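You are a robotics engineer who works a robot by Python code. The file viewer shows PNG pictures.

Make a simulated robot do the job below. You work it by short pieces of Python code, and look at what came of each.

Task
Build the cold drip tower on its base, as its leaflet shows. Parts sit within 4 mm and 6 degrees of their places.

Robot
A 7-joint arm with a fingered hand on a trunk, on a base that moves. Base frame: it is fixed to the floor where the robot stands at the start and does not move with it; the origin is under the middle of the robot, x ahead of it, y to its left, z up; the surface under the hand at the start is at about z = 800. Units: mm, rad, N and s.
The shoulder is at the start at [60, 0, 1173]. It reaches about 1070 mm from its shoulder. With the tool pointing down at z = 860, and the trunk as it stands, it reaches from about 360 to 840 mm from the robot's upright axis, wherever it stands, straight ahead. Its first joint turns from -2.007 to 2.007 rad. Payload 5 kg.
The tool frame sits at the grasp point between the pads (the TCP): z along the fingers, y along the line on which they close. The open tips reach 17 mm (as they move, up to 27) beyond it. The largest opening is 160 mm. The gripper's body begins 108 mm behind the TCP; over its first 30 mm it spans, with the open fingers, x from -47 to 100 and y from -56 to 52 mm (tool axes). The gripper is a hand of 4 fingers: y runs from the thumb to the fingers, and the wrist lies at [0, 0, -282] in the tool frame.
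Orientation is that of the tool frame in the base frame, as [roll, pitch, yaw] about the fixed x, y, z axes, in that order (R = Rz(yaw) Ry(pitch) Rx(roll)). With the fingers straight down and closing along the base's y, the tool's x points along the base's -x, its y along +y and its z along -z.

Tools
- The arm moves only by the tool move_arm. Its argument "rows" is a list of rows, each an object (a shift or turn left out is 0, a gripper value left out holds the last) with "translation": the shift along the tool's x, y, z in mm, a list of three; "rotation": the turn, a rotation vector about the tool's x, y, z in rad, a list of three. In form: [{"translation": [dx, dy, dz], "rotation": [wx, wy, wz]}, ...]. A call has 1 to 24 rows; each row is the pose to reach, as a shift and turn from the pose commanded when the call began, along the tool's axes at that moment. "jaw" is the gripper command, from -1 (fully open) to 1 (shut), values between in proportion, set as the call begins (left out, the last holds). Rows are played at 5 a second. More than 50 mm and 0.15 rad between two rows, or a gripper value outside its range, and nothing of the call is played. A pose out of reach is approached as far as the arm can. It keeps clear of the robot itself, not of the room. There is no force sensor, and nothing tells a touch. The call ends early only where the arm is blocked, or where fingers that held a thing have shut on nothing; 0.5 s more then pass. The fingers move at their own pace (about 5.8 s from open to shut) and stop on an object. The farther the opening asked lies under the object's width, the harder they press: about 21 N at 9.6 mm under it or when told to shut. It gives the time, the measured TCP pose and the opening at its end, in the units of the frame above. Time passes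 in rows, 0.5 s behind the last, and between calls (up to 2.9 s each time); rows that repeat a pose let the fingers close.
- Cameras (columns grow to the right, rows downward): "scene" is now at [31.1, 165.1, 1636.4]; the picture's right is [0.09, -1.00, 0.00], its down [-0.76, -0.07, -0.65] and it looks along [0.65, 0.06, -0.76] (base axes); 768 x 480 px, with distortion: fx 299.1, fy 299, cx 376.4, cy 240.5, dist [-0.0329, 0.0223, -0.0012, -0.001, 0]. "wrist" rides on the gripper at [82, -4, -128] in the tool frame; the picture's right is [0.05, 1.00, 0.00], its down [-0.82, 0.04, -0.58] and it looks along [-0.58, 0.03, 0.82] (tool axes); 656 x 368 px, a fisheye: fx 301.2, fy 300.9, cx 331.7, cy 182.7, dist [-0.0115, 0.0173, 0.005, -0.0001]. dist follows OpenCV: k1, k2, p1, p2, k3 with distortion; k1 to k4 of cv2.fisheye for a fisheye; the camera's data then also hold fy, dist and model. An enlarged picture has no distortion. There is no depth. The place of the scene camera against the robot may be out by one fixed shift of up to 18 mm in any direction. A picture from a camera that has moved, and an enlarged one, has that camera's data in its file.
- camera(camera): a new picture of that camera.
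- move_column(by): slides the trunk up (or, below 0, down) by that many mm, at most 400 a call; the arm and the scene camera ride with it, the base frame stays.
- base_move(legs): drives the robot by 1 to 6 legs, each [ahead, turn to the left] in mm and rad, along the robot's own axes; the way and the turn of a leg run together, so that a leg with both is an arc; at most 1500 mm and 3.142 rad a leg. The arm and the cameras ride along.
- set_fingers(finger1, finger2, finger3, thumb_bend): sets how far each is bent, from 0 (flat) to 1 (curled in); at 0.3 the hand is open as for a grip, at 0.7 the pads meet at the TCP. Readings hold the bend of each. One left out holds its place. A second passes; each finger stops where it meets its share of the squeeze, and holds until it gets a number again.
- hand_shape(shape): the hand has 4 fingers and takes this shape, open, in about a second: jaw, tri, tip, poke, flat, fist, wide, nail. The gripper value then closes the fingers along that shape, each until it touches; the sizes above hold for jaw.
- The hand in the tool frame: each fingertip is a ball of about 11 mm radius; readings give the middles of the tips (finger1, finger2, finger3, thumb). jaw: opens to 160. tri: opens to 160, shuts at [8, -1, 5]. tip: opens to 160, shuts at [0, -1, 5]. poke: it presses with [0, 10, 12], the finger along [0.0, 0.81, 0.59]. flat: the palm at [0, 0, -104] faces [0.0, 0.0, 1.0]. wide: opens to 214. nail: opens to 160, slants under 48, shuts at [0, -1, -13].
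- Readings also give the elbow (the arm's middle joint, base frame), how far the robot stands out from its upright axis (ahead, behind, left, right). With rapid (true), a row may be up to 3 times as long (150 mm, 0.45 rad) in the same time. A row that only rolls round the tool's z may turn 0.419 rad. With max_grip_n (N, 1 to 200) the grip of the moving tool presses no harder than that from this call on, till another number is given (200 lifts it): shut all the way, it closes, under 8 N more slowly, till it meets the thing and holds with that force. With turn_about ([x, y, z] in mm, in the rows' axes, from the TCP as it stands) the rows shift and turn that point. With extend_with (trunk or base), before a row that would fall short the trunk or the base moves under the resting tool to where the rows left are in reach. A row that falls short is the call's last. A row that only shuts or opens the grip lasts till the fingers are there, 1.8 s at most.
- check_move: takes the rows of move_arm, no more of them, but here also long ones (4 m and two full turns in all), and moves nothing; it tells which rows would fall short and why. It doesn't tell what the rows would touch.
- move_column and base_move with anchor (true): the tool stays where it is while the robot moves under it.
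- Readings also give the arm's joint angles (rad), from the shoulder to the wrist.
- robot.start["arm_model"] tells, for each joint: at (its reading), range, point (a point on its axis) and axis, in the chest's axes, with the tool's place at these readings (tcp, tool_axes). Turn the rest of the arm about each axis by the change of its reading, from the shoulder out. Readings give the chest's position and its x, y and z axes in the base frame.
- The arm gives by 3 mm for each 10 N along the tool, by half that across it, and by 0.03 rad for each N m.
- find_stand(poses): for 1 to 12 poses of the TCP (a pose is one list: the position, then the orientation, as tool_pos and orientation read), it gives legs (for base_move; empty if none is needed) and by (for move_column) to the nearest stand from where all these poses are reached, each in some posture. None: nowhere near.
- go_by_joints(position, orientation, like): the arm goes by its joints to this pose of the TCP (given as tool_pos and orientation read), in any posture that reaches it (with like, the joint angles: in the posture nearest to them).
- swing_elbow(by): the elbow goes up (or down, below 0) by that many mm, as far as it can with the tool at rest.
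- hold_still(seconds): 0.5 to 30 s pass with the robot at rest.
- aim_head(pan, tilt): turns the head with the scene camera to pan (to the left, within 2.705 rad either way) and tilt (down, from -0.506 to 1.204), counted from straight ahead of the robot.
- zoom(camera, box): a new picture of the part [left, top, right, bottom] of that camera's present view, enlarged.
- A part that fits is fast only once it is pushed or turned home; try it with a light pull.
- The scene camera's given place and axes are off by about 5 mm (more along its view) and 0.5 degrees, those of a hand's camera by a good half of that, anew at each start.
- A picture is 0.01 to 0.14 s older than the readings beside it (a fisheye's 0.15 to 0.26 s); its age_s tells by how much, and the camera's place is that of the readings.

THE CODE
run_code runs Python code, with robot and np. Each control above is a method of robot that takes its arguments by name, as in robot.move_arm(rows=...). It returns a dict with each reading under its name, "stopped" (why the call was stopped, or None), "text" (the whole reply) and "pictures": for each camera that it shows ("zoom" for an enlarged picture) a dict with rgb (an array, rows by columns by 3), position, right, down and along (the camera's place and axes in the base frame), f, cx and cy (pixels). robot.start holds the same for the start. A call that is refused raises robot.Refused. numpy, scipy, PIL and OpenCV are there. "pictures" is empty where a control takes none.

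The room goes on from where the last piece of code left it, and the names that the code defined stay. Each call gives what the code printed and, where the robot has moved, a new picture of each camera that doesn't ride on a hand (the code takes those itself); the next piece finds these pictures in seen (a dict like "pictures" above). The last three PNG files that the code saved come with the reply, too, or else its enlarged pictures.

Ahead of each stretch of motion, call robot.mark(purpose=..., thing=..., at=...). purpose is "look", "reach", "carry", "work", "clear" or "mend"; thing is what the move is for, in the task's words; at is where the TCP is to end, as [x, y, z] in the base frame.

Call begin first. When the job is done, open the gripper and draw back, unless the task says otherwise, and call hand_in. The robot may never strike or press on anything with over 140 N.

Request:
begin()

```text
The code runs in /workdir/runs/start0.
clock: 0.0
tool_pos: [524.7, 147.3, 1167.9]
orientation: [-3.141, 0.0, 3.141]
grip_width: 160.1
shape: jaw
bend: [0.3, 0.3, 0.3, 0.3]
fingertips: [[29.9, 90.0, 7.3], [0.0, 89.8, 6.3], [-29.1, 90.0, 7.1], [1.0, -91.8, 3.9]]
joint angles: [-0.271, 0.171, 0.04, 1.752, -0.422, 1.445, -1.674]
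elbow: [165.0, 29.0, 1548.2]
trunk travel left (down, up): [-782.0, 208.0]
robot x, y, heading: [0.1, -0.7, -0.002]
stands out: [575.0, 302.0, 345.0, 345.0]
chest position: [0.1, -0.2, 1173.5]
chest axes: [[1.0, 0.0, 0.0], [0.0, 1.0, -0.0001], [0.0, 0.0001, 1.0]]
head pan, tilt: [0.091, 0.866]
at 0 s; pictures: scene
```

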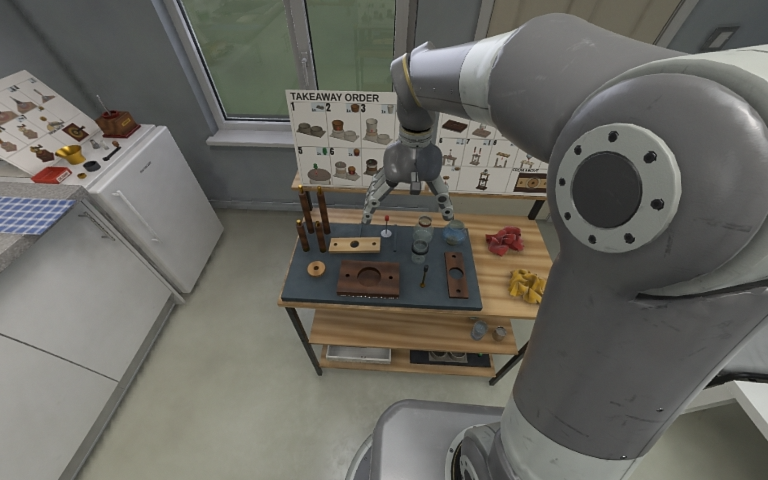

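```python
from PIL import Image
import json
def sv(r,name,key=None):
    p=r['pictures']; key=key or list(p)[0]
    Image.fromarray(p[key]['rgb']).save(name); return p[key]
print({k:v for k,v in robot.start.items() if k not in('pictures',)})
z1=sv(robot.zoom(camera='scene',box=[270,170,490,320]),'z1.png')
z2=sv(robot.zoom(camera='scene',box=[430,105,560,200]),'z2.png')
w0=sv(robot.camera(camera='wrist'),'w0.png')
print({k:v for k,v in z1.items() if k!='rgb'}, z1['rgb'].shape)
print({k:v for k,v in w0.items() if k!='rgb'})
```

```text
{'stopped': None, 'text': 'clock: 0.0\ntool_pos: [524.7, 147.3, 1167.9]\norientation: [-3.141, 0.0, 3.141]\ngrip_width: 160.1\nshape: jaw\nbend: [0.3, 0.3, 0.3, 0.3]\nfingertips: [[29.9, 90.0, 7.3], [0.0, 89.8, 6.3], [-29.1, 90.0, 7.1], [1.0, -91.8, 3.9]]\njoint angles: [-0.271, 0.171, 0.04, 1.752, -0.422, 1.445, -1.674]\nelbow: [165.0, 29.0, 1548.2]\ntrunk travel left (down, up): [-782.0, 208.0]\nrobot x, y, heading: [0.1, -0.7, -0.002]\nstands out: [575.0, 302.0, 345.0, 345.0]\nchest position: [0.1, -0.2, 1173.5]\nchest axes: [[1.0, 0.0, 0.0], [0.0, 1.0, -0.0001], [0.0, 0.0001, 1.0]]\nhead pan, tilt: [0.091, 0.866]', 'clock': 0.0, 'tool_pos': [524.7, 147.3, 1167.9], 'orientation': [-3.141, 0.0, 3.141], 'grip_width': 160.1, 'shape': 'jaw', 'bend': [0.3, 0.3, 0.3, 0.3], 'fingertips': [[29.9, 90.0, 7.3], [0.0, 89.8, 6.3], [-29.1, 90.0, 7.1], [1.0, -91.8, 3.9]], 'joint angles': [-0.271, 0.171, 0.04, 1.752, -0.422, 1.445, -1.674], 'elbow': [165.0, 29.0, 1548.2], 'trunk travel left (down, up)': [-782.0, 208.0], 'robot x, y, heading': [0.1, -0.7, -0.002], 'stands out': [575.0, 302.0, 345.0, 345.0], 'chest position': [0.1, -0.2, 1173.5], 'chest axes': [[1.0, 0.0, 0.0], [0.0, 1.0, -0.0001], [0.0, 0.0001, 1.0]], 'head pan, tilt': [0.091, 0.866], 'arm_model':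 {'at': [-0.2707, 0.17104, 0.04014, 1.75179, -0.4222, 1.44443, -1.67307], 'range': [[-1.95477, 1.95477], [-0.31416, 2.70526], [-2.56563, 2.56563], [0.03491, 2.56563], [-2.86234, 2.86234], [-2.86234, 2.86234], [-3.00197, 3.00197]], 'point': [[60.0, -0.1, -99.9], [60.0, -0.1, 0.1], [79.0, 5.1, 114.4], [160.4, 29.4, 374.6], [285.9, 69.6, 368.4], [524.6, 146.9, 276.3], [524.6, 146.9, 206.3]], 'axis': [[0.0, 0.0001, -1.0], [-0.2674, 0.9636, 0.0001], [0.1639, 0.0454, 0.9854], [-0.3053, 0.9522, 0.0069], [0.8932, 0.2889, -0.3446], [0.0884, 0.8615, -0.5], [0.0001, 0.0002, -1.0]], 'slides': [False, False, False, False, False, False, False], 'tcp': [524.7, 146.9, -5.5], 'tool_axes': [[-1.0, 0.0, -0.0001], [0.0, 1.0, 0.0002], [0.0001, 0.0002, -1.0]]}}
{'position': array([  31.1,  165.1, 1636.4]), 'right': array([ 9.140e-02, -9.958e-01,  1.000e-04]), 'down': array([-0.758 , -0.0696, -0.6485]), 'along': array([ 0.6458,  0.0592, -0.7612]), 'f': 950.6, 'cx': 372.0, 'cy': 225.1, 'age_s': 0.109} (480, 768, 3)
{'position': array([ 441.6,  143.3, 1295.8]), 'right': array([-0.0501,  0.9988,  0.    ]), 'down': array([0.815 , 0.0409, 0.578 ]), 'along': array([ 0.5772,  0.029 , -0.8161]), 'f': 301.2, 'cx': 331.7, 'cy': 182.7, 'fy': 300.9, 'dist': array([-0.0115,  0.0173,  0.005 , -0.0001]), 'model': 'fisheye', 'age_s': 0.189}
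at 0 s; pictures: z1.png, z2.png, w0.png
```

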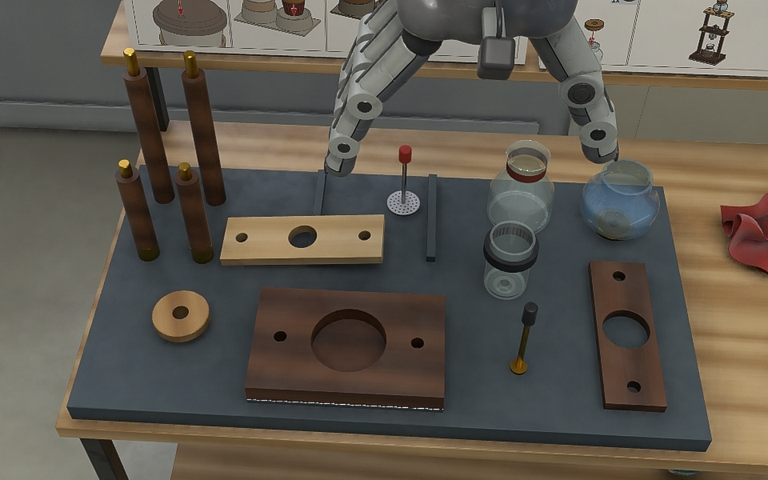

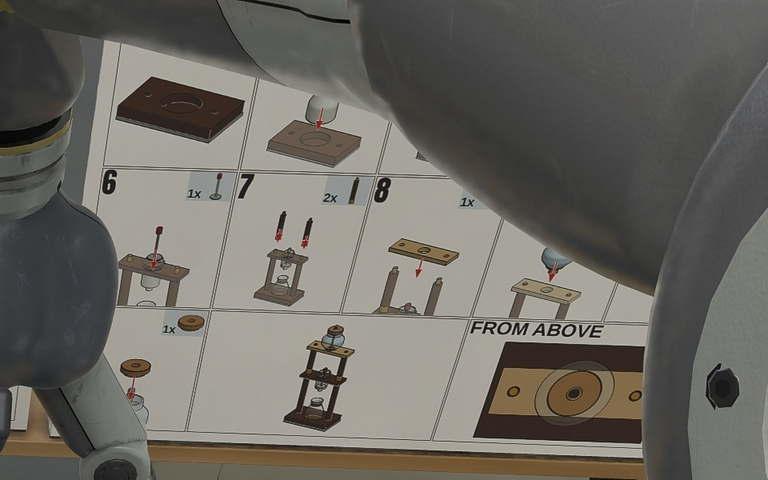

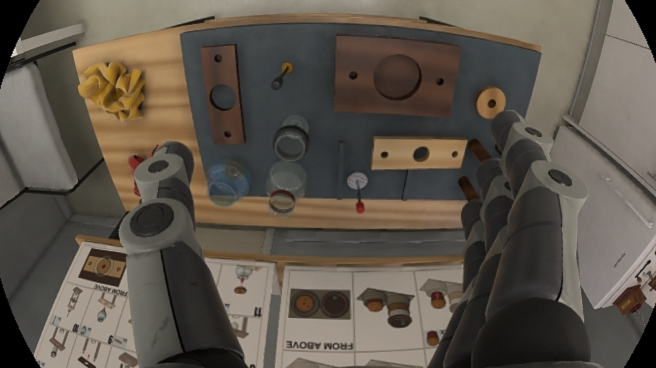

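```python
a=robot.zoom(camera='wrist',box=[20,230,280,368]); p=list(a['pictures'].values())[0]
Image.fromarray(p['rgb'][::-1,::-1]).save('a.png')
b=sv(robot.zoom(camera='scene',box=[440,110,510,170]),'b.png')
c=sv(robot.zoom(camera='scene',box=[480,135,555,200]),'c.png')
```

```text
at 0 s; pictures: a.png, b.png, c.png
```

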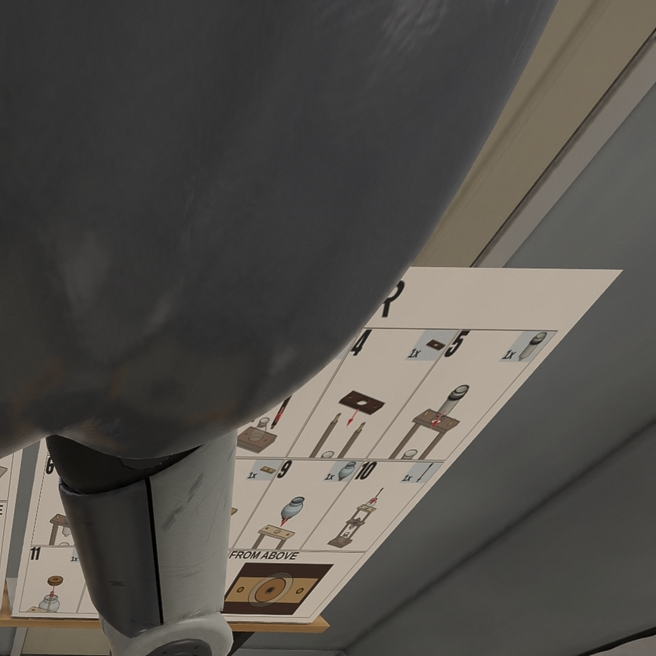

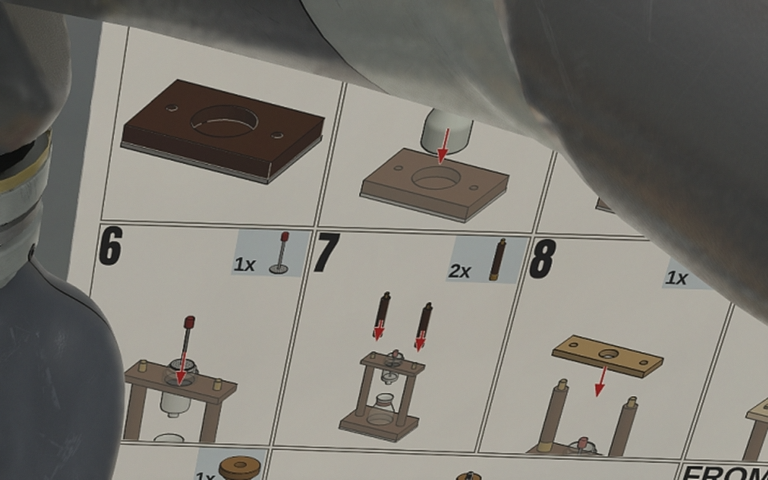

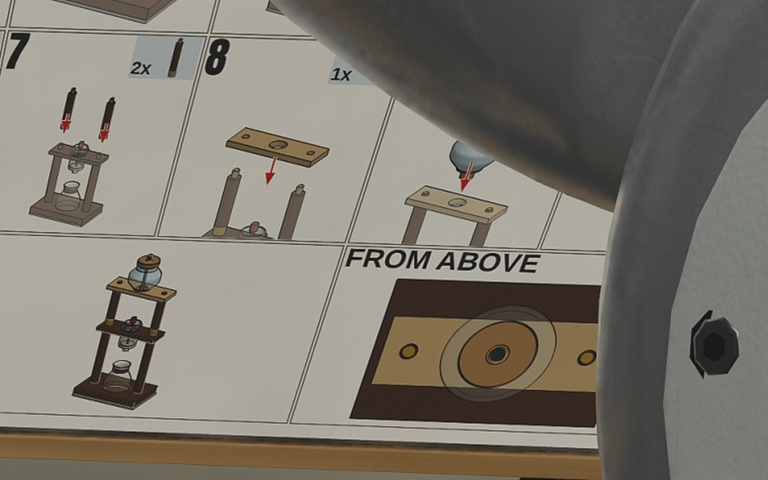

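```python
a=robot.zoom(camera='wrist',box=[35,285,135,368]); p=list(a['pictures'].values())[0]
Image.fromarray(p['rgb'][::-1,::-1]).save('a.png')
S={}
S['posts']=sv(robot.zoom(camera='scene',box=[280,180,360,285]),'b.png')
S['glass']=sv(robot.zoom(camera='scene',box=[400,208,475,300]),'c.png')
for k in S: print({kk:v for kk,v in S[k].items() if kk!='rgb'})
```

```text
{'position': array([  31.1,  165.1, 1636.4]), 'right': array([ 9.140e-02, -9.958e-01,  1.000e-04]), 'down': array([-0.758 , -0.0696, -0.6485]), 'along': array([ 0.6458,  0.0592, -0.7612]), 'f': 1362.8, 'cx': 641.6, 'cy': 276.2, 'age_s': 0.109}
{'position': array([  31.1,  165.1, 1636.4]), 'right': array([ 9.140e-02, -9.958e-01,  1.000e-04]), 'down': array([-0.758 , -0.0696, -0.6485]), 'along': array([ 0.6458,  0.0592, -0.7612]), 'f': 1551.8, 'cx': 65.3, 'cy': 169.1, 'age_s': 0.109}
at 0 s; pictures: a.png, b.png, c.png
```

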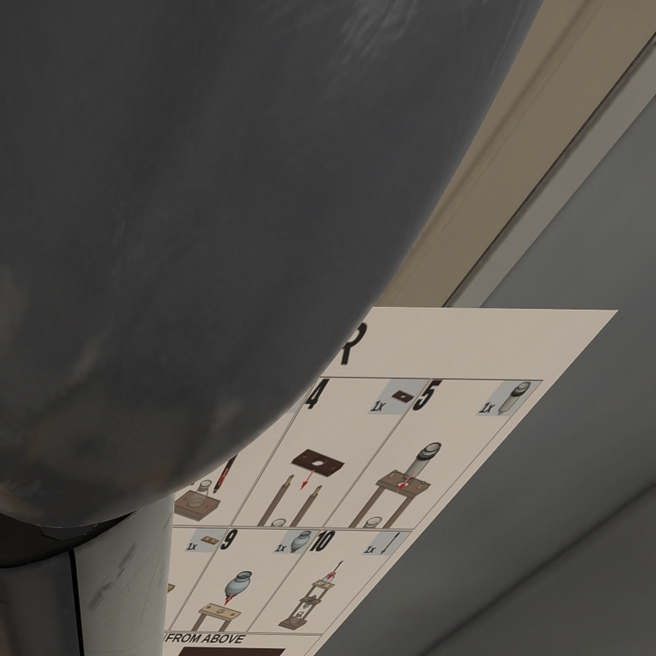

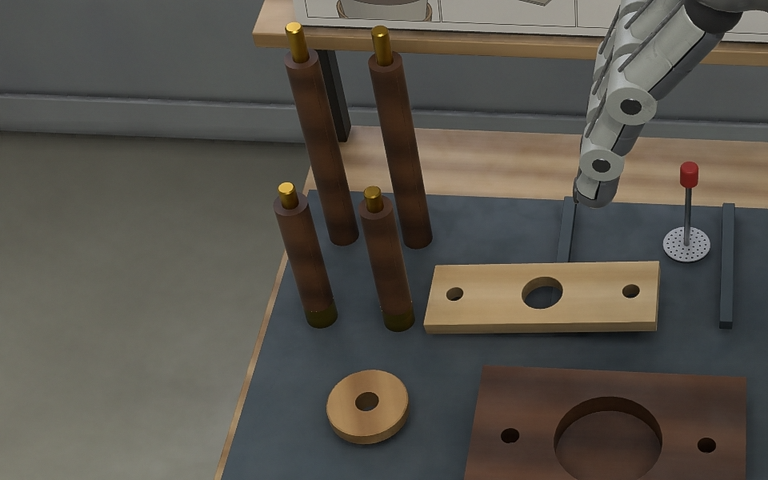

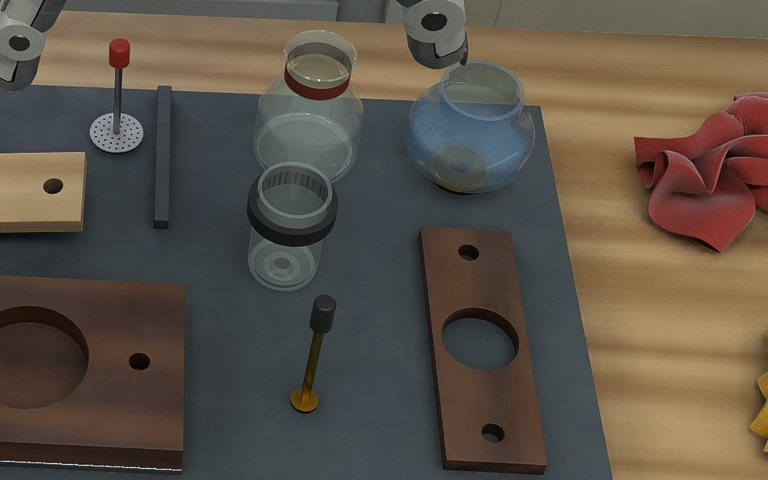

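```python
W={}
W['L']=sv(robot.zoom(camera='wrist',box=[170,25,340,225]),'a.png')
W['R']=sv(robot.zoom(camera='wrist',box=[320,25,520,225]),'b.png')
S['base']=sv(robot.zoom(camera='scene',box=[322,225,412,305]),'c.png')
for k in W: print({kk:v for kk,v in W[k].items() if kk!='rgb'})
print({kk:v for kk,v in S['base'].items() if kk!='rgb'})
```

```text
{'position': array([ 441.6,  143.3, 1295.8]), 'right': array([-0.0501,  0.9988,  0.    ]), 'down': array([0.815 , 0.0409, 0.578 ]), 'along': array([ 0.5772,  0.029 , -0.8161]), 'f': 811.7, 'cx': 586.2, 'cy': 528.2, 'age_s': 0.189}
{'position': array([ 441.6,  143.3, 1295.8]), 'right': array([-0.0501,  0.9988,  0.    ]), 'down': array([0.815 , 0.0409, 0.578 ]), 'along': array([ 0.5772,  0.029 , -0.8161]), 'f': 767.1, 'cx': 32.8, 'cy': 526.1, 'age_s': 0.189}
{'position': array([  31.1,  165.1, 1636.4]), 'right': array([ 9.140e-02, -9.958e-01,  1.000e-04]), 'down': array([-0.758 , -0.0696, -0.6485]), 'along': array([ 0.6458,  0.0592, -0.7612]), 'f': 1788.8, 'cx': 440.1, 'cy': 92.8, 'age_s': 0.109}
at 0 s; pictures: a.png, b.png, c.png
```

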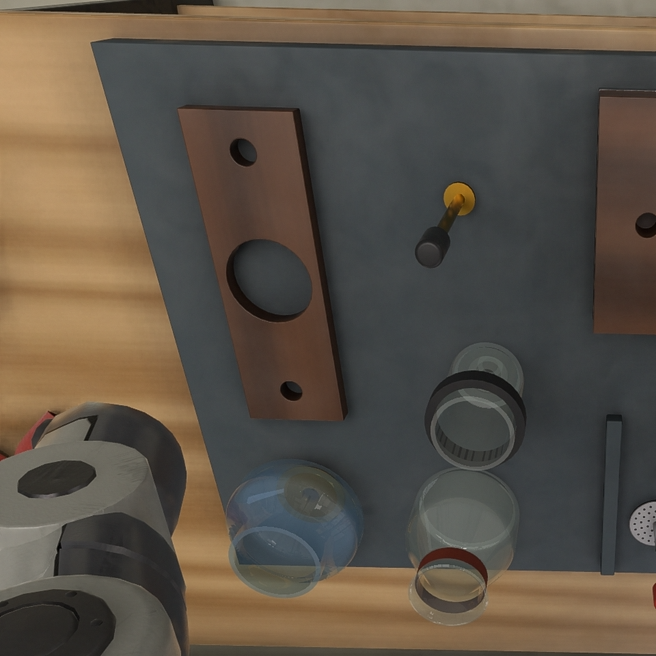

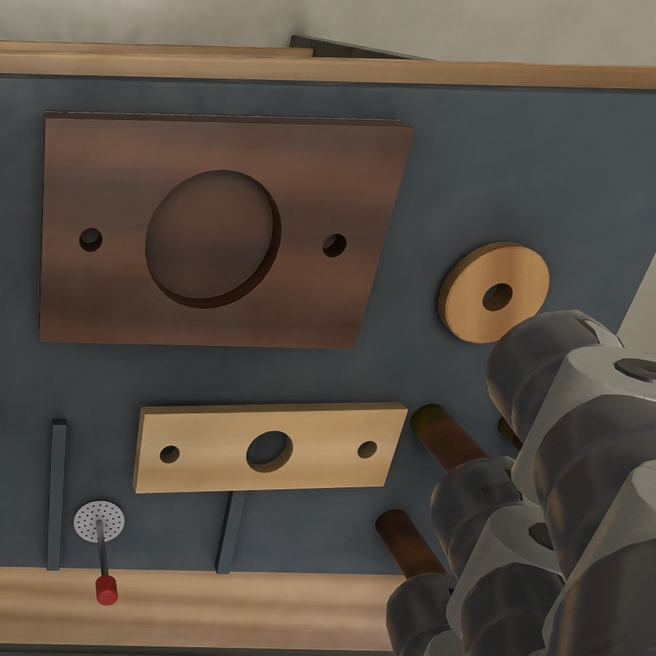

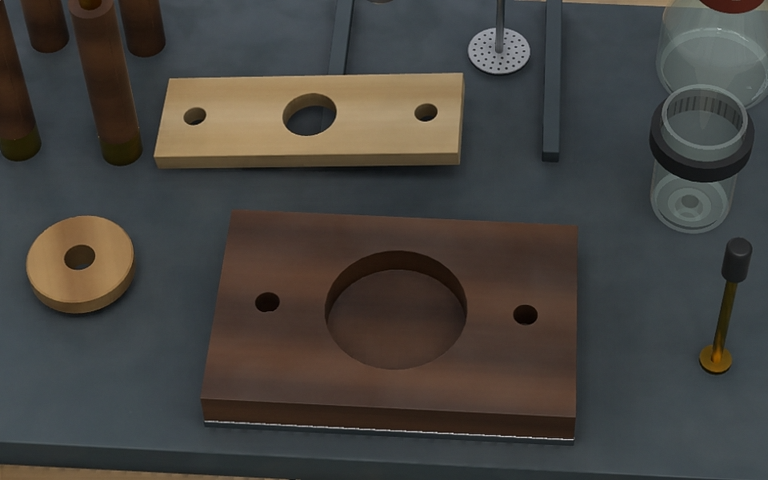

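```python
import cv2
np.set_printoptions(precision=1,suppress=True,linewidth=160)
def Rc(p): return np.array([p['right'],p['down'],p['along']],float)
def ray(p,u,v):
    if 'dist' in p and p.get('dist') is not None:
        K=np.array([[p['f'],0,p['cx']],[0,p.get('fy',p['f']),p['cy']],[0,0,1.]])
        pt=np.array([[[u,v]]],float)
        if p.get('model')=='fisheye': x,y=cv2.fisheye.undistortPoints(pt,K,np.array(p['dist'],float))[0,0]
        else: x,y=cv2.undistortPoints(pt,K,np.array(p['dist'],float))[0,0]
    else: x=(u-p['cx'])/p['f']; y=(v-p['cy'])/p['f']
    d=Rc(p).T@np.array([x,y,1.]); return np.array(p['position'],float),d/np.linalg.norm(d)
def onz(p,u,v,z):
    o,d=ray(p,u,v); return o+d*(z-o[2])/d[2]
def tri(*obs):
    A=np.zeros((3,3));b=np.zeros(3);rs=[]
    for p,u,v in obs:
        o,d=ray(p,u,v);M=np.eye(3)-np.outer(d,d);A+=M;b+=M@o;rs.append((o,M))
    X=np.linalg.solve(A,b); return X,round(max(np.linalg.norm(M@(X-o)) for o,M in rs),1)
def proj(p,X):
    X=np.atleast_2d(X).astype(float); c=(X-p['position'])@Rc(p).T
    if p.get('dist') is not None:
        K=np.array([[p['f'],0,p['cx']],[0,p.get('fy',p['f']),p['cy']],[0,0,1.]])
        if p.get('model')=='fisheye': return cv2.fisheye.projectPoints(c[None],np.zeros(3),np.zeros(3),K,np.array(p['dist'],float))[0][0]
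        return cv2.projectPoints(c,np.zeros(3),np.zeros(3),K,np.array(p['dist'],float))[0][:,0]
    return np.c_[c[:,0]/c[:,2]*p['f']+p['cx'],c[:,1]/c[:,2]*p['f']+p['cy']]
B=S['base'];G=S['glass'];P=S['posts'];WR=W['R'];WL=W['L']
T={'base holeL':((B,267,301.5),(WR,334.5,245)),'base holeR':((B,525,314.5),(WR,90.5,239.5)),
'base FL':((B,233,210),(WR,355,348)),'base FR':((B,578,226),(WR,40,341)),'base NL':((B,202,399),(WR,415,127)),'base NR':((B,576,418),(WR,45,119)),
'light hL':((B,195,116),(WR,367.5,449.5)),'light hR':((B,426,112),(WR,169.5,454)),'light hC':((B,309.5,114),(WR,269.5,451.5)),
'light FL':((B,169,78),(WR,385,486)),'light FR':((B,464,73),(WR,133,493)),'light NL':((B,154,156),(WR,408,408)),'light NR':((B,461,153),(WR,140,414)),
'lid':((B,80,257),(WR,497.5,296.5)),'filterbase':((B,499,50),(WR,99,521)),'filtertop':((G,119.5,45),(WR,107,597)),
'barR near':((B,551,153),(WR,59,425)),
'dark hF':((G,468.5,252),(WL,291,390)),'dark hN':((G,493,433),(WL,243.5,152)),'dark hC':((G,480,339.5),(WL,269,280.5)),
'dark c1':((G,421,228),(WL,343,421)),'dark c2':((G,511,231),(WL,250,418)),'dark c3':((G,446,461),(WL,294,110)),'dark c4':((G,547,465),(WL,178,109)),
'valve top':((G,324.5,303),(WL,429,254)),'valve base':((G,304.5,400),(WL,459,199)),
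'cup top':((G,294.5,188),(WL,472.5,431)),'carafe top':((G,320,52),(WL,448,596)),'bulb top':((G,483,87),(WL,275,561))}
for k,v in T.items(): print(k,*tri(*v))
```

```text
base holeL [547.9 309.4 856.6] 8.0
base holeR [558.1 175.3 842.1] 7.2
base FL [603.1 335.8 861.7] 8.6
base FR [623.4 149.8 834.8] 7.4
base NL [488.  333.8 855.6] 8.7
base NR [499.3 145.7 838.7] 7.1
light hL [673.8 369.  853.9] 8.3
light hR [684.9 239.  855.5] 7.9
light hC [677.8 304.1 856.8] 8.0
light FL [698.6 387.9 857. ] 8.3
light FR [718.7 219.8 852.3] 7.6
light NL [645.1 387.6 850.4] 8.0
light NR [662.5 217.4 846.7] 7.5
lid [571.3 413.6 852.8] 8.3
filterbase [759.4 202.  828.8] 7.8
filtertop [741.8 199.5 933.8] 7.2
barR near [692.  167.2 813.4] 7.6
dark hF [693.  -46.4 796.1] 3.3
dark hN [541.6 -45.2 812.1] 4.6
dark hC [615.6 -45.7 804.3] 3.8
dark c1 [721.4 -18.1 783.7] 3.3
dark c2 [718.  -79.1 791.5] 2.5
dark c3 [518.8 -14.3 813.6] 5.2
dark c4 [521.8 -75.6 812.6] 4.4
valve top [562.6  69.2 905.6] 5.3
valve base [561.1  69.7 804.2] 6.1
cup top [673.6  82.8 875. ] 5.5
carafe top [831.8  58.  839.9] 3.7
bulb top [794.2 -54.5 853.8] 1.7
at 0 s; pictures: none, as the robot has not moved
```

```python
from scipy.spatial.transform import Rotation as Ro
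from PIL import ImageDraw
st=robot.start
def RT(r): return Ro.from_euler('xyz',r['orientation']).as_matrix(),np.array(r['tool_pos'],float)
R0,t0=RT(st)
tips=np.array(st['fingertips'])@R0.T+t0
def drawballs(p,pts,rad,name):
    im=Image.fromarray(p['rgb']);d=ImageDraw.Draw(im)
    for X in pts:
        v=X-p['position'];v/=np.linalg.norm(v);a=np.cross(v,[0,0,1.]);a/=np.linalg.norm(a);b=np.cross(v,a)
        th=np.linspace(0,2*np.pi,40)
        uv=proj(p,X+rad*(np.outer(np.cos(th),a)+np.outer(np.sin(th),b)))
        d.line([tuple(x) for x in uv],fill=(255,0,0))
    im.save(name)
S['f']=robot.zoom(camera='scene',box=[345,180,405,235])['pictures']['zoom']
S['t']=robot.zoom(camera='scene',box=[415,180,475,235])['pictures']['zoom']
drawballs(S['f'],tips,11,'a.png');drawballs(S['t'],tips,11,'b.png')
drawballs(w0,tips,11,'c.png')
print(tips,S['f']['f'])
```

```text
[[ 494.9  237.3 1160.5]
 [ 524.8  237.1 1161.5]
 [ 553.9  237.3 1160.7]
 [ 523.6   55.5 1164.1]] 2606.2
at 0 s; pictures: a.png, b.png, c.png
```

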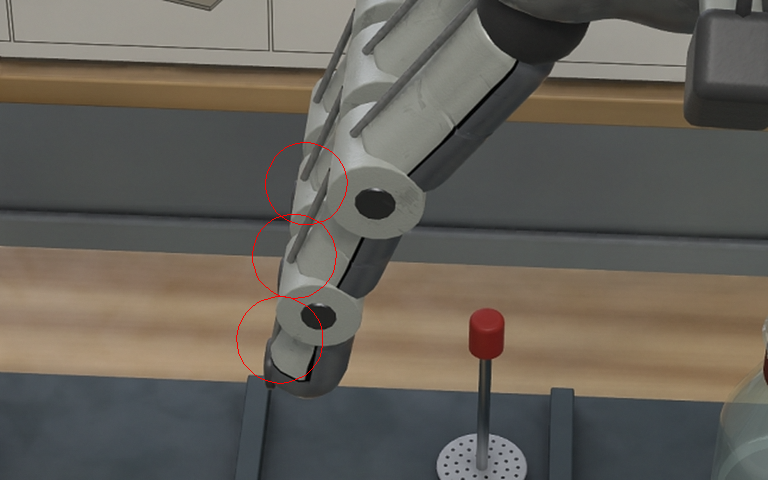

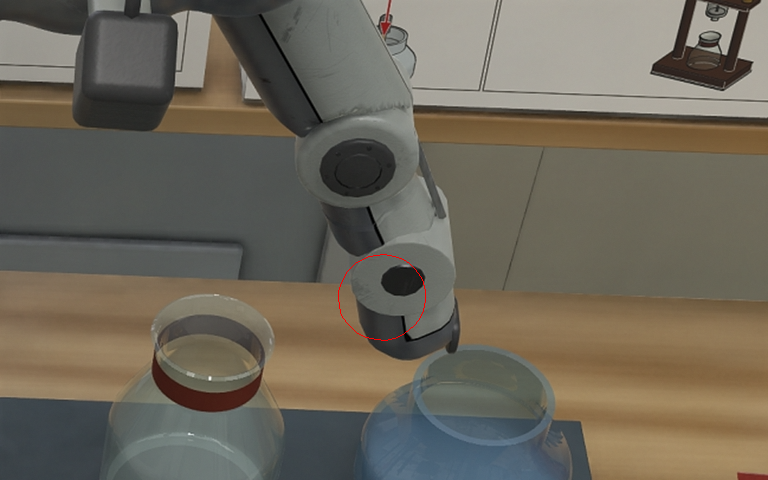

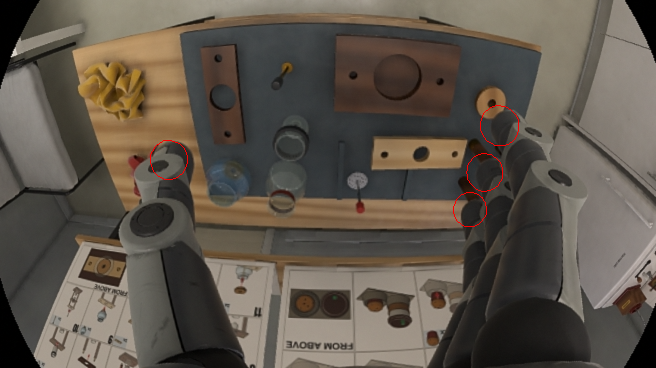

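```python
W['f']=robot.zoom(camera='wrist',box=[440,100,560,230])['pictures']['zoom']
W['t']=robot.zoom(camera='wrist',box=[120,120,220,210])['pictures']['zoom']
def bright(p,g=0.6):
    q=dict(p);q['rgb']=(255*(p['rgb']/255.)**g).astype(np.uint8);return q
drawballs(bright(W['f']),tips,11,'a.png');drawballs(bright(W['t']),tips,11,'b.png')
print(W['f']['f'],W['t']['f'])
```

```text
1090.1 1385.2
at 0 s; pictures: a.png, b.png
```

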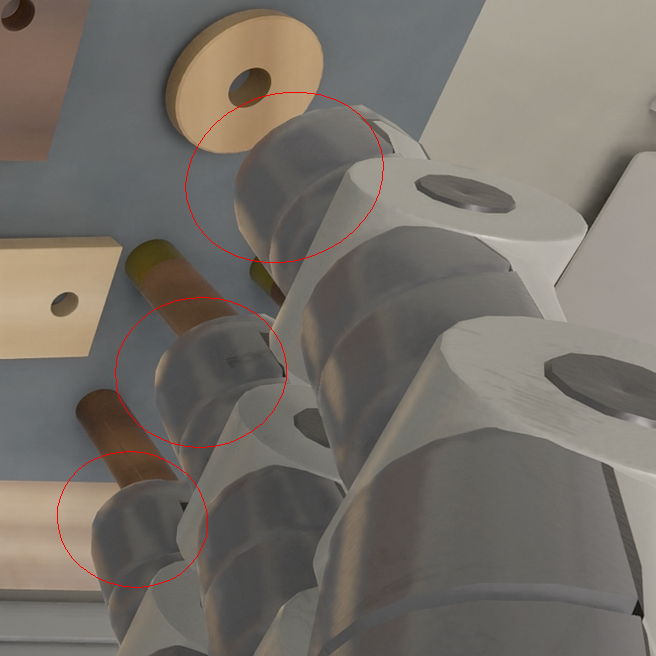

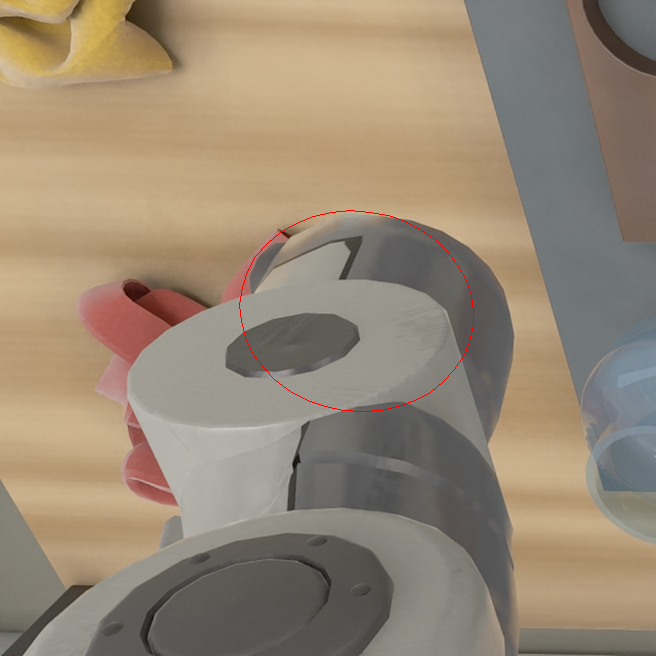

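```python
from scipy.optimize import least_squares
for k in S: S[k]['cam']='s'
for k in W: W[k]['cam']='w'
w0['cam']='w'; z1['cam']='s'
CAL={'s':np.zeros(6),'w':np.zeros(6)}
def cor(p,cal=None):
    c=(cal or CAL)[p['cam']]; q=dict(p)
    U,_,Vt=np.linalg.svd(Rc(p)); R=(U@Vt).T
    q['position']=np.array(p['position'],float)+(c[:3] if p['cam']=='s' else R@c[:3])
    R=R@Ro.from_rotvec(c[3:6]/1000).as_matrix()
    q['right'],q['down'],q['along']=R.T
    return q
OBS=[(k,p,u,v,1.0) for k,o in T.items() for p,u,v in o]
FIX=[(tips[0],W['f'],325,191,6),(tips[1],W['f'],237,386,6),(tips[2],W['f'],166,533,6),(tips[3],W['t'],393,319,8),
     (tips[0],S['f'],306,355,3),(tips[3],S['t'],408,316,3)]
PLANES=[['base holeL','base holeR','base FL','base FR','base NL','base NR'],['dark hF','dark hN','dark hC','dark c1','dark c2','dark c3','dark c4']]
def bundle(verbose=True):
    names=sorted({o[0] for o in OBS}); idx={n:i for i,n in enumerate(names)}
    X0=np.array([tri(*[(cor(p),u,v) for k,p,u,v,s in OBS if k==n])[0] for n in names])
    pics={}
    for k,p,u,v,s in OBS: pics.setdefault(id(p),[p,[]])[1].append((idx[k],u,v,s))
    pics=[(p,np.array(l)) for p,l in pics.values()]
    def f(x):
        cal={'s':x[:6],'w':x[6:12]};X=x[12:].reshape(-1,3);r=[x[:3]/10,x[3:6]/7,x[6:9]/3,x[9:12]/4]
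        for p,l in pics: r.append(((proj(cor(p,cal),X[l[:,0].astype(int)])-l[:,1:3])/l[:,3:4]).ravel())
        for Y,p,u,v,s in FIX: r.append((proj(cor(p,cal),Y)[0]-[u,v])/s)
        for pl in PLANES:
            z=X[[idx[n] for n in pl if n in idx],2]; r.append((z-z.mean())/0.1)
        return np.concatenate(r)
    s=least_squares(f,np.r_[CAL['s'],CAL['w'],X0.ravel()],loss='soft_l1',f_scale=2)
    CAL['s']=s.x[:6];CAL['w']=s.x[6:12]
    sd=np.sqrt(np.diag(np.linalg.pinv(s.jac.T@s.jac)))
    PT={n:s.x[12+3*i:15+3*i] for n,i in idx.items()}
    if verbose:
        print('scene',CAL['s'],sd[:6]);print('wrist',CAL['w'],sd[6:12]);print('cost',s.cost)
        for n,i in idx.items(): print(n,PT[n],sd[12+3*i:15+3*i],[round(float(np.linalg.norm(proj(cor(p),PT[n])[0]-[u,v])),1) for k,p,u,v,_ in OBS if k==n])
    return PT
PT=bundle()
```

```text
scene [-0.2  6.7  1.9  4.8 -0.1  2.4] [3.1 2.7 3.4 3.6 3.7 3.1]
wrist [-3.5 -1.3  2.2  2.2 -3.9 -5.7] [0.9 0.7 0.8 3.5 3.6 3.1]
cost 14.555545935745489
barR near [684.4 167.3 828.6] [3.6 1.3 5.4] [0.1, 0.1]
base FL [610.4 339.9 851.5] [2.1 2.  3.4] [1.0, 1.1]
base FR [616.5 150.3 851.5] [2.1 1.2 3.4] [0.4, 0.4]
base NL [491.  335.8 851.5] [1.4 1.9 3.4] [0.9, 0.9]
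base NR [497.3 146.3 851.5] [1.4 1.1 3.4] [1.2, 0.9]
base holeL [551.9 311.6 851.5] [1.7 1.7 3.4] [0.6, 0.5]
base holeR [556.1 175.4 851.5] [1.7 1.1 3.4] [0.4, 0.4]
bulb top [748.7 -34.  908.5] [5.1 2.6 5.8] [2.0, 1.7]
carafe top [748.   73.6 933.1] [7.  1.7 7.6] [0.1, 0.1]
cup top [651.8  87.8 910.3] [3.  1.2 4.5] [0.2, 0.1]
dark c1 [690.   -4.1 834.7] [2.8 1.7 3.7] [1.2, 1.0]
dark c2 [691.8 -62.9 834.7] [2.8 2.  3.7] [0.1, 0.1]
dark c3 [513.8  -8.1 834.7] [1.6 1.6 3.7] [0.2, 0.1]
dark c4 [516.4 -67.  834.7] [1.7 1.9 3.7] [0.2, 0.1]
dark hC [602.6 -35.6 834.7] [2.2 1.8 3.7] [0.5, 0.4]
dark hF [671.1 -33.8 834.7] [2.6 1.8 3.7] [0.6, 0.5]
dark hN [535.1 -37.4 834.7] [1.8 1.7 3.7] [0.3, 0.2]
filterbase [761.8 202.7 828.7] [5.3 1.7 6.8] [0.2, 0.3]
filtertop [764.  202.7 912.3] [6.  1.5 6.6] [0.3, 0.3]
lid [577.6 418.8 843.1] [2.  2.6 3.9] [0.1, 0.1]
light FL [713.  396.2 839.4] [3.3 2.7 4.6] [0.6, 0.7]
light FR [723.2 221.  849.2] [4.2 1.6 5.6] [0.5, 0.6]
light NL [654.8 393.8 837.4] [2.7 2.6 4.3] [0.2, 0.3]
light NR [663.1 217.8 849.2] [3.  1.4 4.7] [0.5, 0.6]
light hC [687.8 308.1 844.9] [3.1 2.  4.6] [0.0, 0.0]
light hL [685.5 375.6 839. ] [3.  2.5 4.5] [0.4, 0.5]
light hR [689.9 240.4 851.3] [3.4 1.6 4.9] [0.1, 0.1]
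valve base [554.7  72.9 825.1] [1.9 1.3 4.2] [0.3, 0.2]
valve top [554.4  73.2 926.9] [1.7 1.  3.3] [0.5, 0.4]
at 0 s; pictures: none, as the robot has not moved
```

```python
def zs(box): 
    p=robot.zoom(camera='scene',box=[float(b) for b in box])['pictures']['zoom'];p['cam']='s';return p
def zw(box):
    p=robot.zoom(camera='wrist',box=[float(b) for b in box])['pictures']['zoom'];p['cam']='w';return p
def cam(c):
    p=robot.camera(camera=c)['pictures'][c];p['cam']=c[0];return p
def zat(c,X,half):
    p=cam(c);q=cor(p);u,v=proj(q,X)[0];h=half*p['f']/np.linalg.norm(np.array(X)-q['position'])
    H,Wd=p['rgb'].shape[:2]
    box=[max(0,u-h),max(0,v-h),min(Wd,u+h),min(H,v+h)]
    return (zs if c=='scene' else zw)(box)
def save(p,name,g=0.75): Image.fromarray(bright(p,g)['rgb']).save(name)
S['carafe']=zat('scene',[748,73,875],70);save(S['carafe'],'a.png')
S['bulb']=zat('scene',[748,-34,870],65);save(S['bulb'],'b.png')
S['cup']=zat('scene',[652,88,865],60);save(S['cup'],'c.png')
W['carafe']=zat('wrist',[748,73,875],70);W['bulb']=zat('wrist',[748,-34,870],65);W['cup']=zat('wrist',[652,88,865],60)
print([S[k]['f'] for k in ('carafe','bulb','cup')])
```

```text
[3599.6, 3929.8, 3974.2]
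at 0 s; pictures: a.png, b.png, c.png
```

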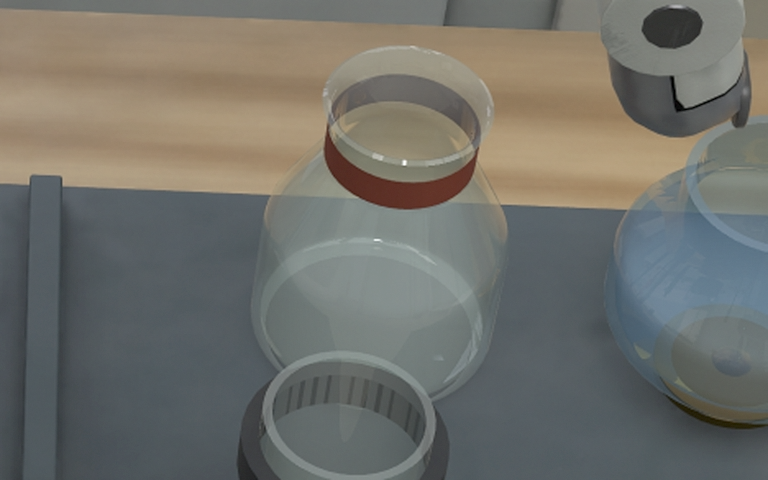

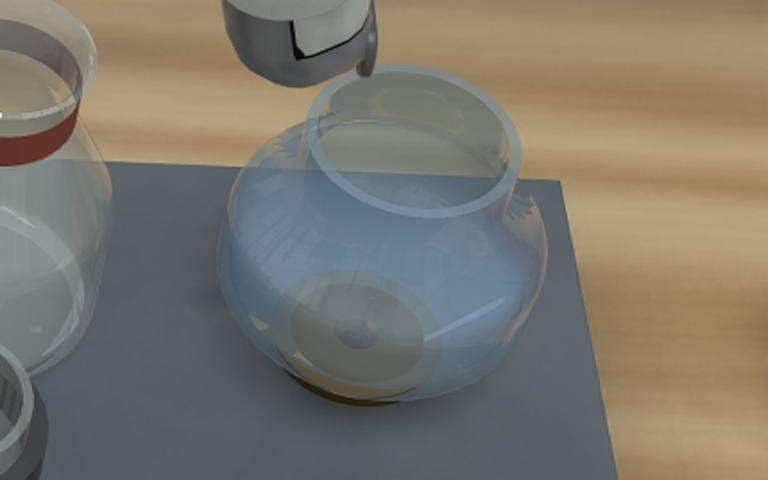

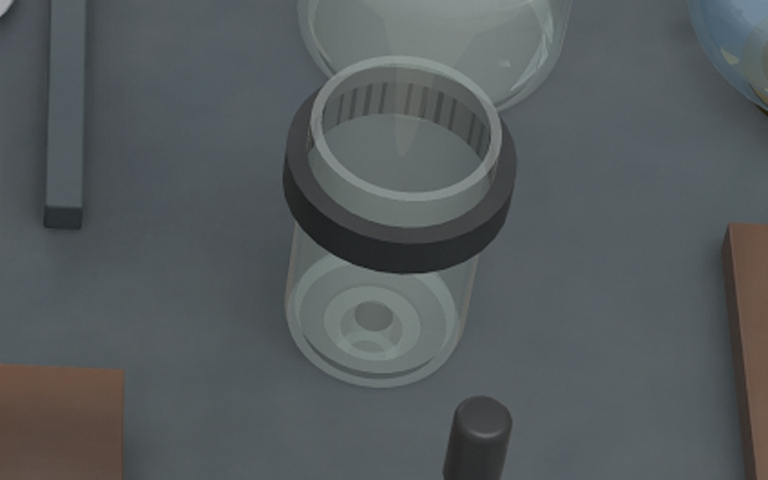

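```python
save(W['carafe'],'a.png');save(W['bulb'],'b.png');save(W['cup'],'c.png')
```

```text
at 0 s; pictures: a.png, b.png, c.png
```

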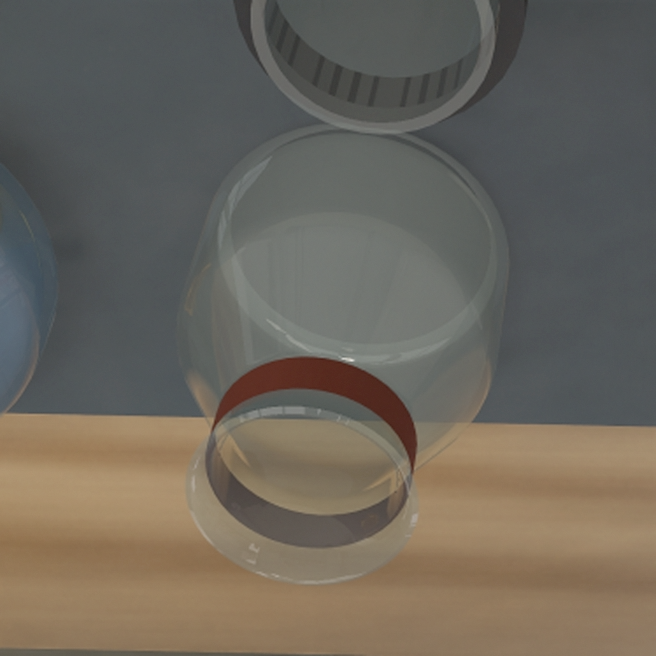

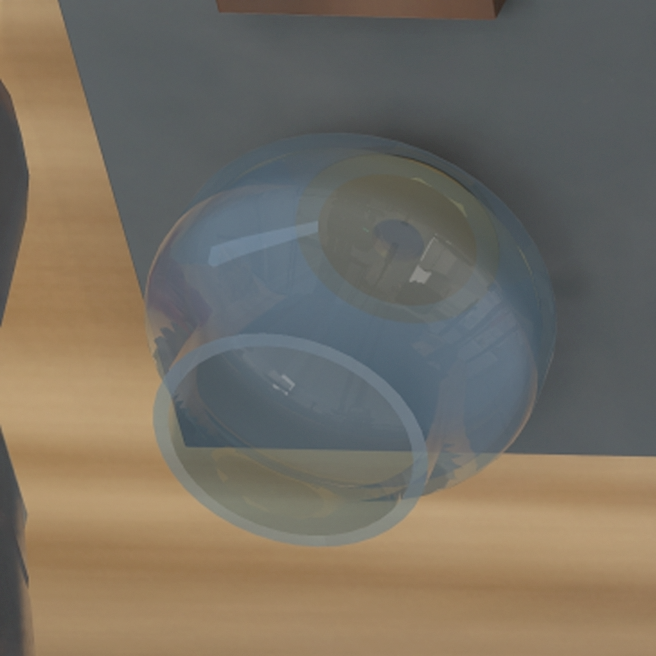

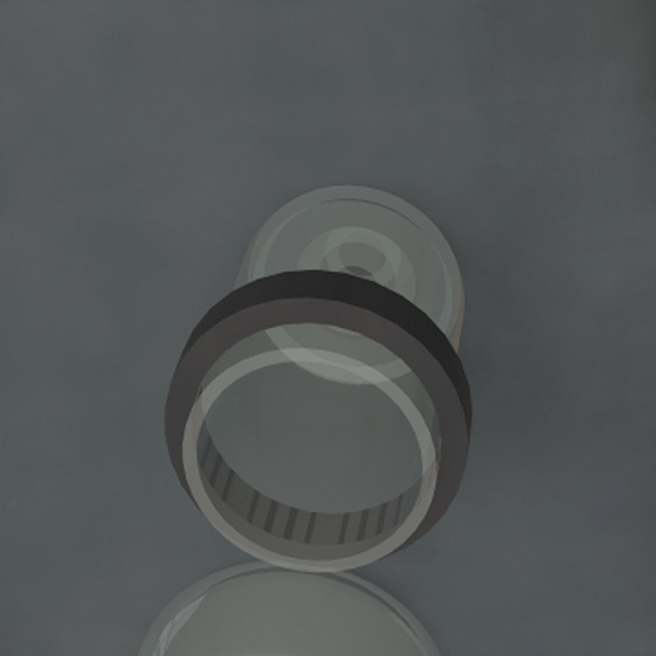

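```python
from scipy.ndimage import map_coordinates, gaussian_filter
def circ(c,r,n=60,R=None,th=None):
    th=np.linspace(0,2*np.pi,n) if th is None else th
    q=np.c_[np.cos(th),np.sin(th),0*th]*r
    return np.array(c,float)+(q if R is None else q@R.T)
def overlay(p,cs,name,g=0.75,lines=()):
    im=Image.fromarray(bright(p,g)['rgb']);d=ImageDraw.Draw(im);q=cor(p)
    for c in cs:
        for u,v in proj(q,circ(c[:3],c[3],50,c[4] if len(c)>4 else None)): d.ellipse([u-.6,v-.6,u+.6,v+.6],fill=(255,0,0))
    for L in lines: d.line([tuple(x) for x in proj(q,np.array(L,float))],fill=(0,255,0))
    if name: im.save(name)
    return im
def fitpts(obs,c0,fix={}):
    # obs: list of (pic, Nx2 pixel points) on a horizontal circle
    rs=[ray(cor(p),u,v) for p,P_ in obs for u,v in P_]
    O=np.array([r[0] for r in rs]);D=np.array([r[1] for r in rs])
    def f(x):
        X=O+D*((x[2]-O[:,2])/D[:,2])[:,None]
        return np.r_[np.linalg.norm(X[:,:2]-x[:2],axis=1)-x[3],[(x[i]-v)*100 for i,v in fix.items()]]
    c0=np.array(c0,float)
    for i,v in fix.items(): c0[i]=v
    s=least_squares(f,c0,loss='cauchy',f_scale=0.25)
    return s.x,round(float(np.median(np.abs(s.fun))),2)
def edges(p,c,wmm=1.5,arc=(0,360),n=72,sig=1.0,R=None):
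    q=cor(p);th=np.radians(np.linspace(arc[0],arc[1],n,endpoint=False))
    img=[gaussian_filter(p['rgb'][...,k].astype(float),sig) for k in range(3)]
    rr=np.linspace(-wmm,wmm,41)
    UV=np.array([proj(q,circ(c[:3],c[3]+d,th=th,R=R)) for d in rr])
    V=np.array([map_coordinates(i,[UV[...,1],UV[...,0]],order=1,mode='nearest') for i in img])
    g=gaussian_filter(np.linalg.norm(np.gradient(V,axis=1),axis=0),(1.5,0))
    j=g[2:-2].argmax(0)+2;a=np.arange(n);H,Wd=p['rgb'].shape[:2]
    uv=UV[j,a];ok=(j>2)&(j<38)&(g[j,a]>0.25*np.median(g[j,a]))&(uv[:,0]>2)&(uv[:,1]>2)&(uv[:,0]<Wd-2)&(uv[:,1]<H-2)
    return uv[ok]
def fitc(pics,c,fix={},ws=(2.0,1.0),arcs=None):
    c=np.array(c,float)
    for w in ws:
        obs=[(p,edges(p,c,w,arc=(arcs[i] if arcs else (0,360)))) for i,p in enumerate(pics)]
        c,e=fitpts(obs,c,fix)
    return c,e
print('carafe rim',fitpts([(S['carafe'],[(322,97),(408,45),(495,112),(405,166),(345,145),(470,150)]),(W['carafe'],[(186,490),(305,405),(420,515),(310,584),(230,560),(385,560)])],[748,73,933,23]))
print('carafe band top',fitpts([(S['carafe'],[(326,125),(403,74),(481,130),(405,182)]),(W['carafe'],[(206,462),(305,388),(414,477),(315,547)])],[748,73,920,21]))
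print('carafe band bot',fitpts([(S['carafe'],[(325,150),(400,101),(477,160),(403,209)]),(W['carafe'],[(213,432),(310,356),(417,445),(320,515)])],[748,73,910,21]))
print('carafe bottom',fitpts([(S['carafe'],[(251,310),(270,360),(470,380),(493,340)]),(W['carafe'],[(345,124),(510,255),(470,170),(240,160)])],[748,73,826,36]))
print('bulb rim',fitpts([(S['bulb'],[(306,128),(400,65),(522,155),(425,218),(345,190),(490,95)]),(W['bulb'],[(153,420),(265,333),(427,462),(320,546),(200,503),(380,383)])],[748,-34,908,27]))
print('bulb hole',tri((cor(S['bulb']),356,331),(cor(W['bulb']),397,237)))
print('cup rim',fitpts([(S['cup'],[(310,125),(405,56),(502,132),(408,201)]),(W['cup'],[(182,455),(305,347),(438,468),(315,572)])],[652,88,910,23]))
print('cup collar top',fitpts([(S['cup'],[(286,150),(517,160),(403,242),(330,222),(480,222)]),(W['cup'],[(165,430),(310,297),(469,440),(220,328),(410,335)])],[652,88,900,28]))
print('cup collar bot',fitpts([(S['cup'],[(283,180),(403,273),(330,252),(480,250)]),(W['cup'],[(315,270),(220,303),(410,300),(471,410)])],[652,88,890,28]))
print('cup bottom',fitpts([(S['cup'],[(286,312),(378,387),(320,368),(440,365)]),(W['cup'],[(347,184),(270,218),(430,218),(463,280)])],[652,88,825,23]))
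print('base recess',fitc([B,WR],[554,243.5,851.5,38]))
print('base hL',fitc([B,WR],[*PT['base holeL'],6.5]),'hR',fitc([B,WR],[*PT['base holeR'],6.5]))
print('dark C',fitc([G,WL],[*PT['dark hC'],24]),fitc([G,WL],[*PT['dark hF'],7]),fitc([G,WL],[*PT['dark hN'],7]))
print('light C',fitc([B,WR],[*PT['light hC'],16]),fitc([B,WR],[*PT['light hL'],7]),fitc([B,WR],[*PT['light hR'],7]))
print('lid',fitc([B,WR],[*PT['lid'],8.5]),fitc([B,WR],[*PT['lid'],29]))
for n,(u,v) in dict(L1=(343,234),L2=(417,238),S1=(321.5,315),S2=(398.5,319)).items(): print(n,onz(cor(P),u,v,823))
```

```text
carafe rim (array([760.3,  71.2, 918.2,  24.2]), 0.12)
carafe band top (array([760.6,  71.3, 908.8,  21.7]), 0.14)
carafe band bot (array([761. ,  70.7, 897.5,  21.7]), 0.09)
carafe bottom (array([761.9,  70.6, 826.5,  36.5]), 0.05)
bulb rim (array([753.4, -35.9, 903.2,  27.5]), 0.21)
bulb hole (array([750.2, -34.5, 830.5]), np.float64(0.0))
cup rim (array([659.8,  86.3, 899.5,  23.2]), 0.05)
cup collar top (array([660.1,  86.4, 889.8,  28.1]), 0.06)
cup collar bot (array([659. ,  86.6, 878.3,  27.6]), 0.05)
cup bottom (array([659.1,  86.7, 824.6,  22.1]), 0.09)
base recess (array([553.9, 243.3, 851.6,  37.5]), 0.22)
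base hL (array([551.7, 311.2, 851.9,   6.4]), 0.19) hR (array([556. , 175.2, 851.7,   6.4]), 0.17)
dark C (array([602.5, -35.1, 836.2,  23.8]), 0.15) (array([670.3, -33.3, 836.2,   6.6]), 0.2) (array([534.7, -37. , 836. ,   6.7]), 0.15)
light C (array([689.1, 308.7, 842.8,  15.7]), 0.37) (array([686.4, 376.1, 837.7,   6.5]), 0.15) (array([690.5, 240.6, 850.6,   6.6]), 0.16)
lid (array([578.3, 419.5, 842. ,   8.4]), 0.11) (array([578.3, 419.5, 841. ,  28.9]), 0.14)
L1 [753.  481.2 823. ]
L2 [754.  420.6 823. ]
S1 [668.3 478.1 823. ]
S2 [669.7 418.2 823. ]
at 0 s; pictures: none, as the robot has not moved
```

```python
S['pt']=zat('scene',[753,450,1015],55);save(S['pt'],'a.png')
S['ps']=zat('scene',[690,450,880],90);save(S['ps'],'b.png')
s0=cam('scene')
print('table edge',onz(cor(s0),400,313,800),'leg foot',onz(cor(s0),319,375,0),onz(cor(s0),492,384,0))
print('leaflet shelf edge',tri((cor(s0),420,192),(cor(w0),282,259)))
Rd=np.diag([-1.,1,-1])
def Rt(yaw=0,tilt=0,roll=0):
    return Ro.from_euler('z',yaw,degrees=True).as_matrix()@Ro.from_euler('y',-tilt,degrees=True).as_matrix()@Ro.from_euler('x',roll,degrees=True).as_matrix()@Rd
CMD={'p':t0.copy(),'R':R0.copy()}
def row(p,R): return {'translation':[float(x) for x in CMD['R'].T@(np.array(p,float)-CMD['p'])],'rotation':[float(x) for x in Ro.from_matrix(CMD['R'].T@R).as_rotvec()]}
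def chk(*ps): return robot.check_move(rows=[row(p,R) for p,R in ps])['text']
print(chk(([761,71,1000],Rt()),([761,71,916],Rt()),([554,243,1050],Rt()),([554,243,930],Rt())))
for tl in (0,10,15,20): print(tl,chk(([554,243,1050],Rt()),([753,481,1080],Rt(35,tl)),([753,481,1000],Rt(35,tl))))
print(robot.find_stand(poses=[[753,481,1000,np.pi,0,np.pi],[753,481,1150,np.pi,0,np.pi],[752,-35,900,np.pi,0,np.pi],[554,73,920,np.pi,0,np.pi],[578,420,845,np.pi,0,np.pi],[554,243,1100,np.pi,0,np.pi]])['text'])
```

```text
table edge [463.3 139.3 800. ] leg foot [481.5 516.3   0. ] [ 514.7 -380.7    0. ]
leaflet shelf edge (array([ 546.3,  122.6, 1208.1]), np.float64(1.5))
every row is in reach
fingertips at the last pose, as now bent (base frame): [[524.0, 333.0, 923.0], [554.0, 333.0, 923.0], [584.0, 333.0, 923.0], [554.0, 151.0, 926.0]]
0 would fall short: row 2, 3 (row 2: the arm is stretched; short by 83.0 mm and 0.157 rad; no clear posture reaches the last pose from here; it does with the base 200.0 mm ahead and 0.0 to the left; it does with the tool turned by [0.297, -0.436, 0.0] rad about the base axes; with extend_with the robot looks for a place from which the rows are in reach)
fingertips at the last pose, as now bent (base frame): [[677.0, 537.0, 993.0], [701.0, 555.0, 993.0], [726.0, 572.0, 993.0], [806.0, 406.0, 996.0]]
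10 would fall short: row 2, 3 (row 2: the arm is stretched; short by 38.0 mm and 0.087 rad; no clear posture reaches the last pose from here; it does with the base 100.0 mm ahead and 0.0 to the left; it does with the tool turned by [0.157, -0.209, 0.0] rad about the base axes; with extend_with the robot looks for a place from which the rows are in reach)
fingertips at the last pose, as now bent (base frame): [[678.0, 538.0, 988.0], [702.0, 555.0, 993.0], [726.0, 572.0, 998.0], [806.0, 406.0, 996.0]]
15 would fall short: row 2 (row 2: the arm is stretched; short by 8.0 mm and 0.017 rad; another posture of the arm reaches the last pose; with extend_with the robot looks for a place from which the rows are in reach)
fingertips at the last pose, as now bent (base frame): [[679.0, 539.0, 986.0], [703.0, 556.0, 993.0], [726.0, 572.0, 1001.0], [806.0, 406.0, 996.0]]
20 every row is in reach
fingertips at the last pose, as now bent (base frame): [[680.0, 540.0, 983.0], [703.0, 556.0, 994.0], [726.0, 572.0, 1004.0], [807.0, 406.0, 996.0]]
legs: [[0.0, 0.983], [270.4, 0.0], [0.0, -0.983]]
by: 100.0
at 0 s; pictures: scene, a.png, b.png
```

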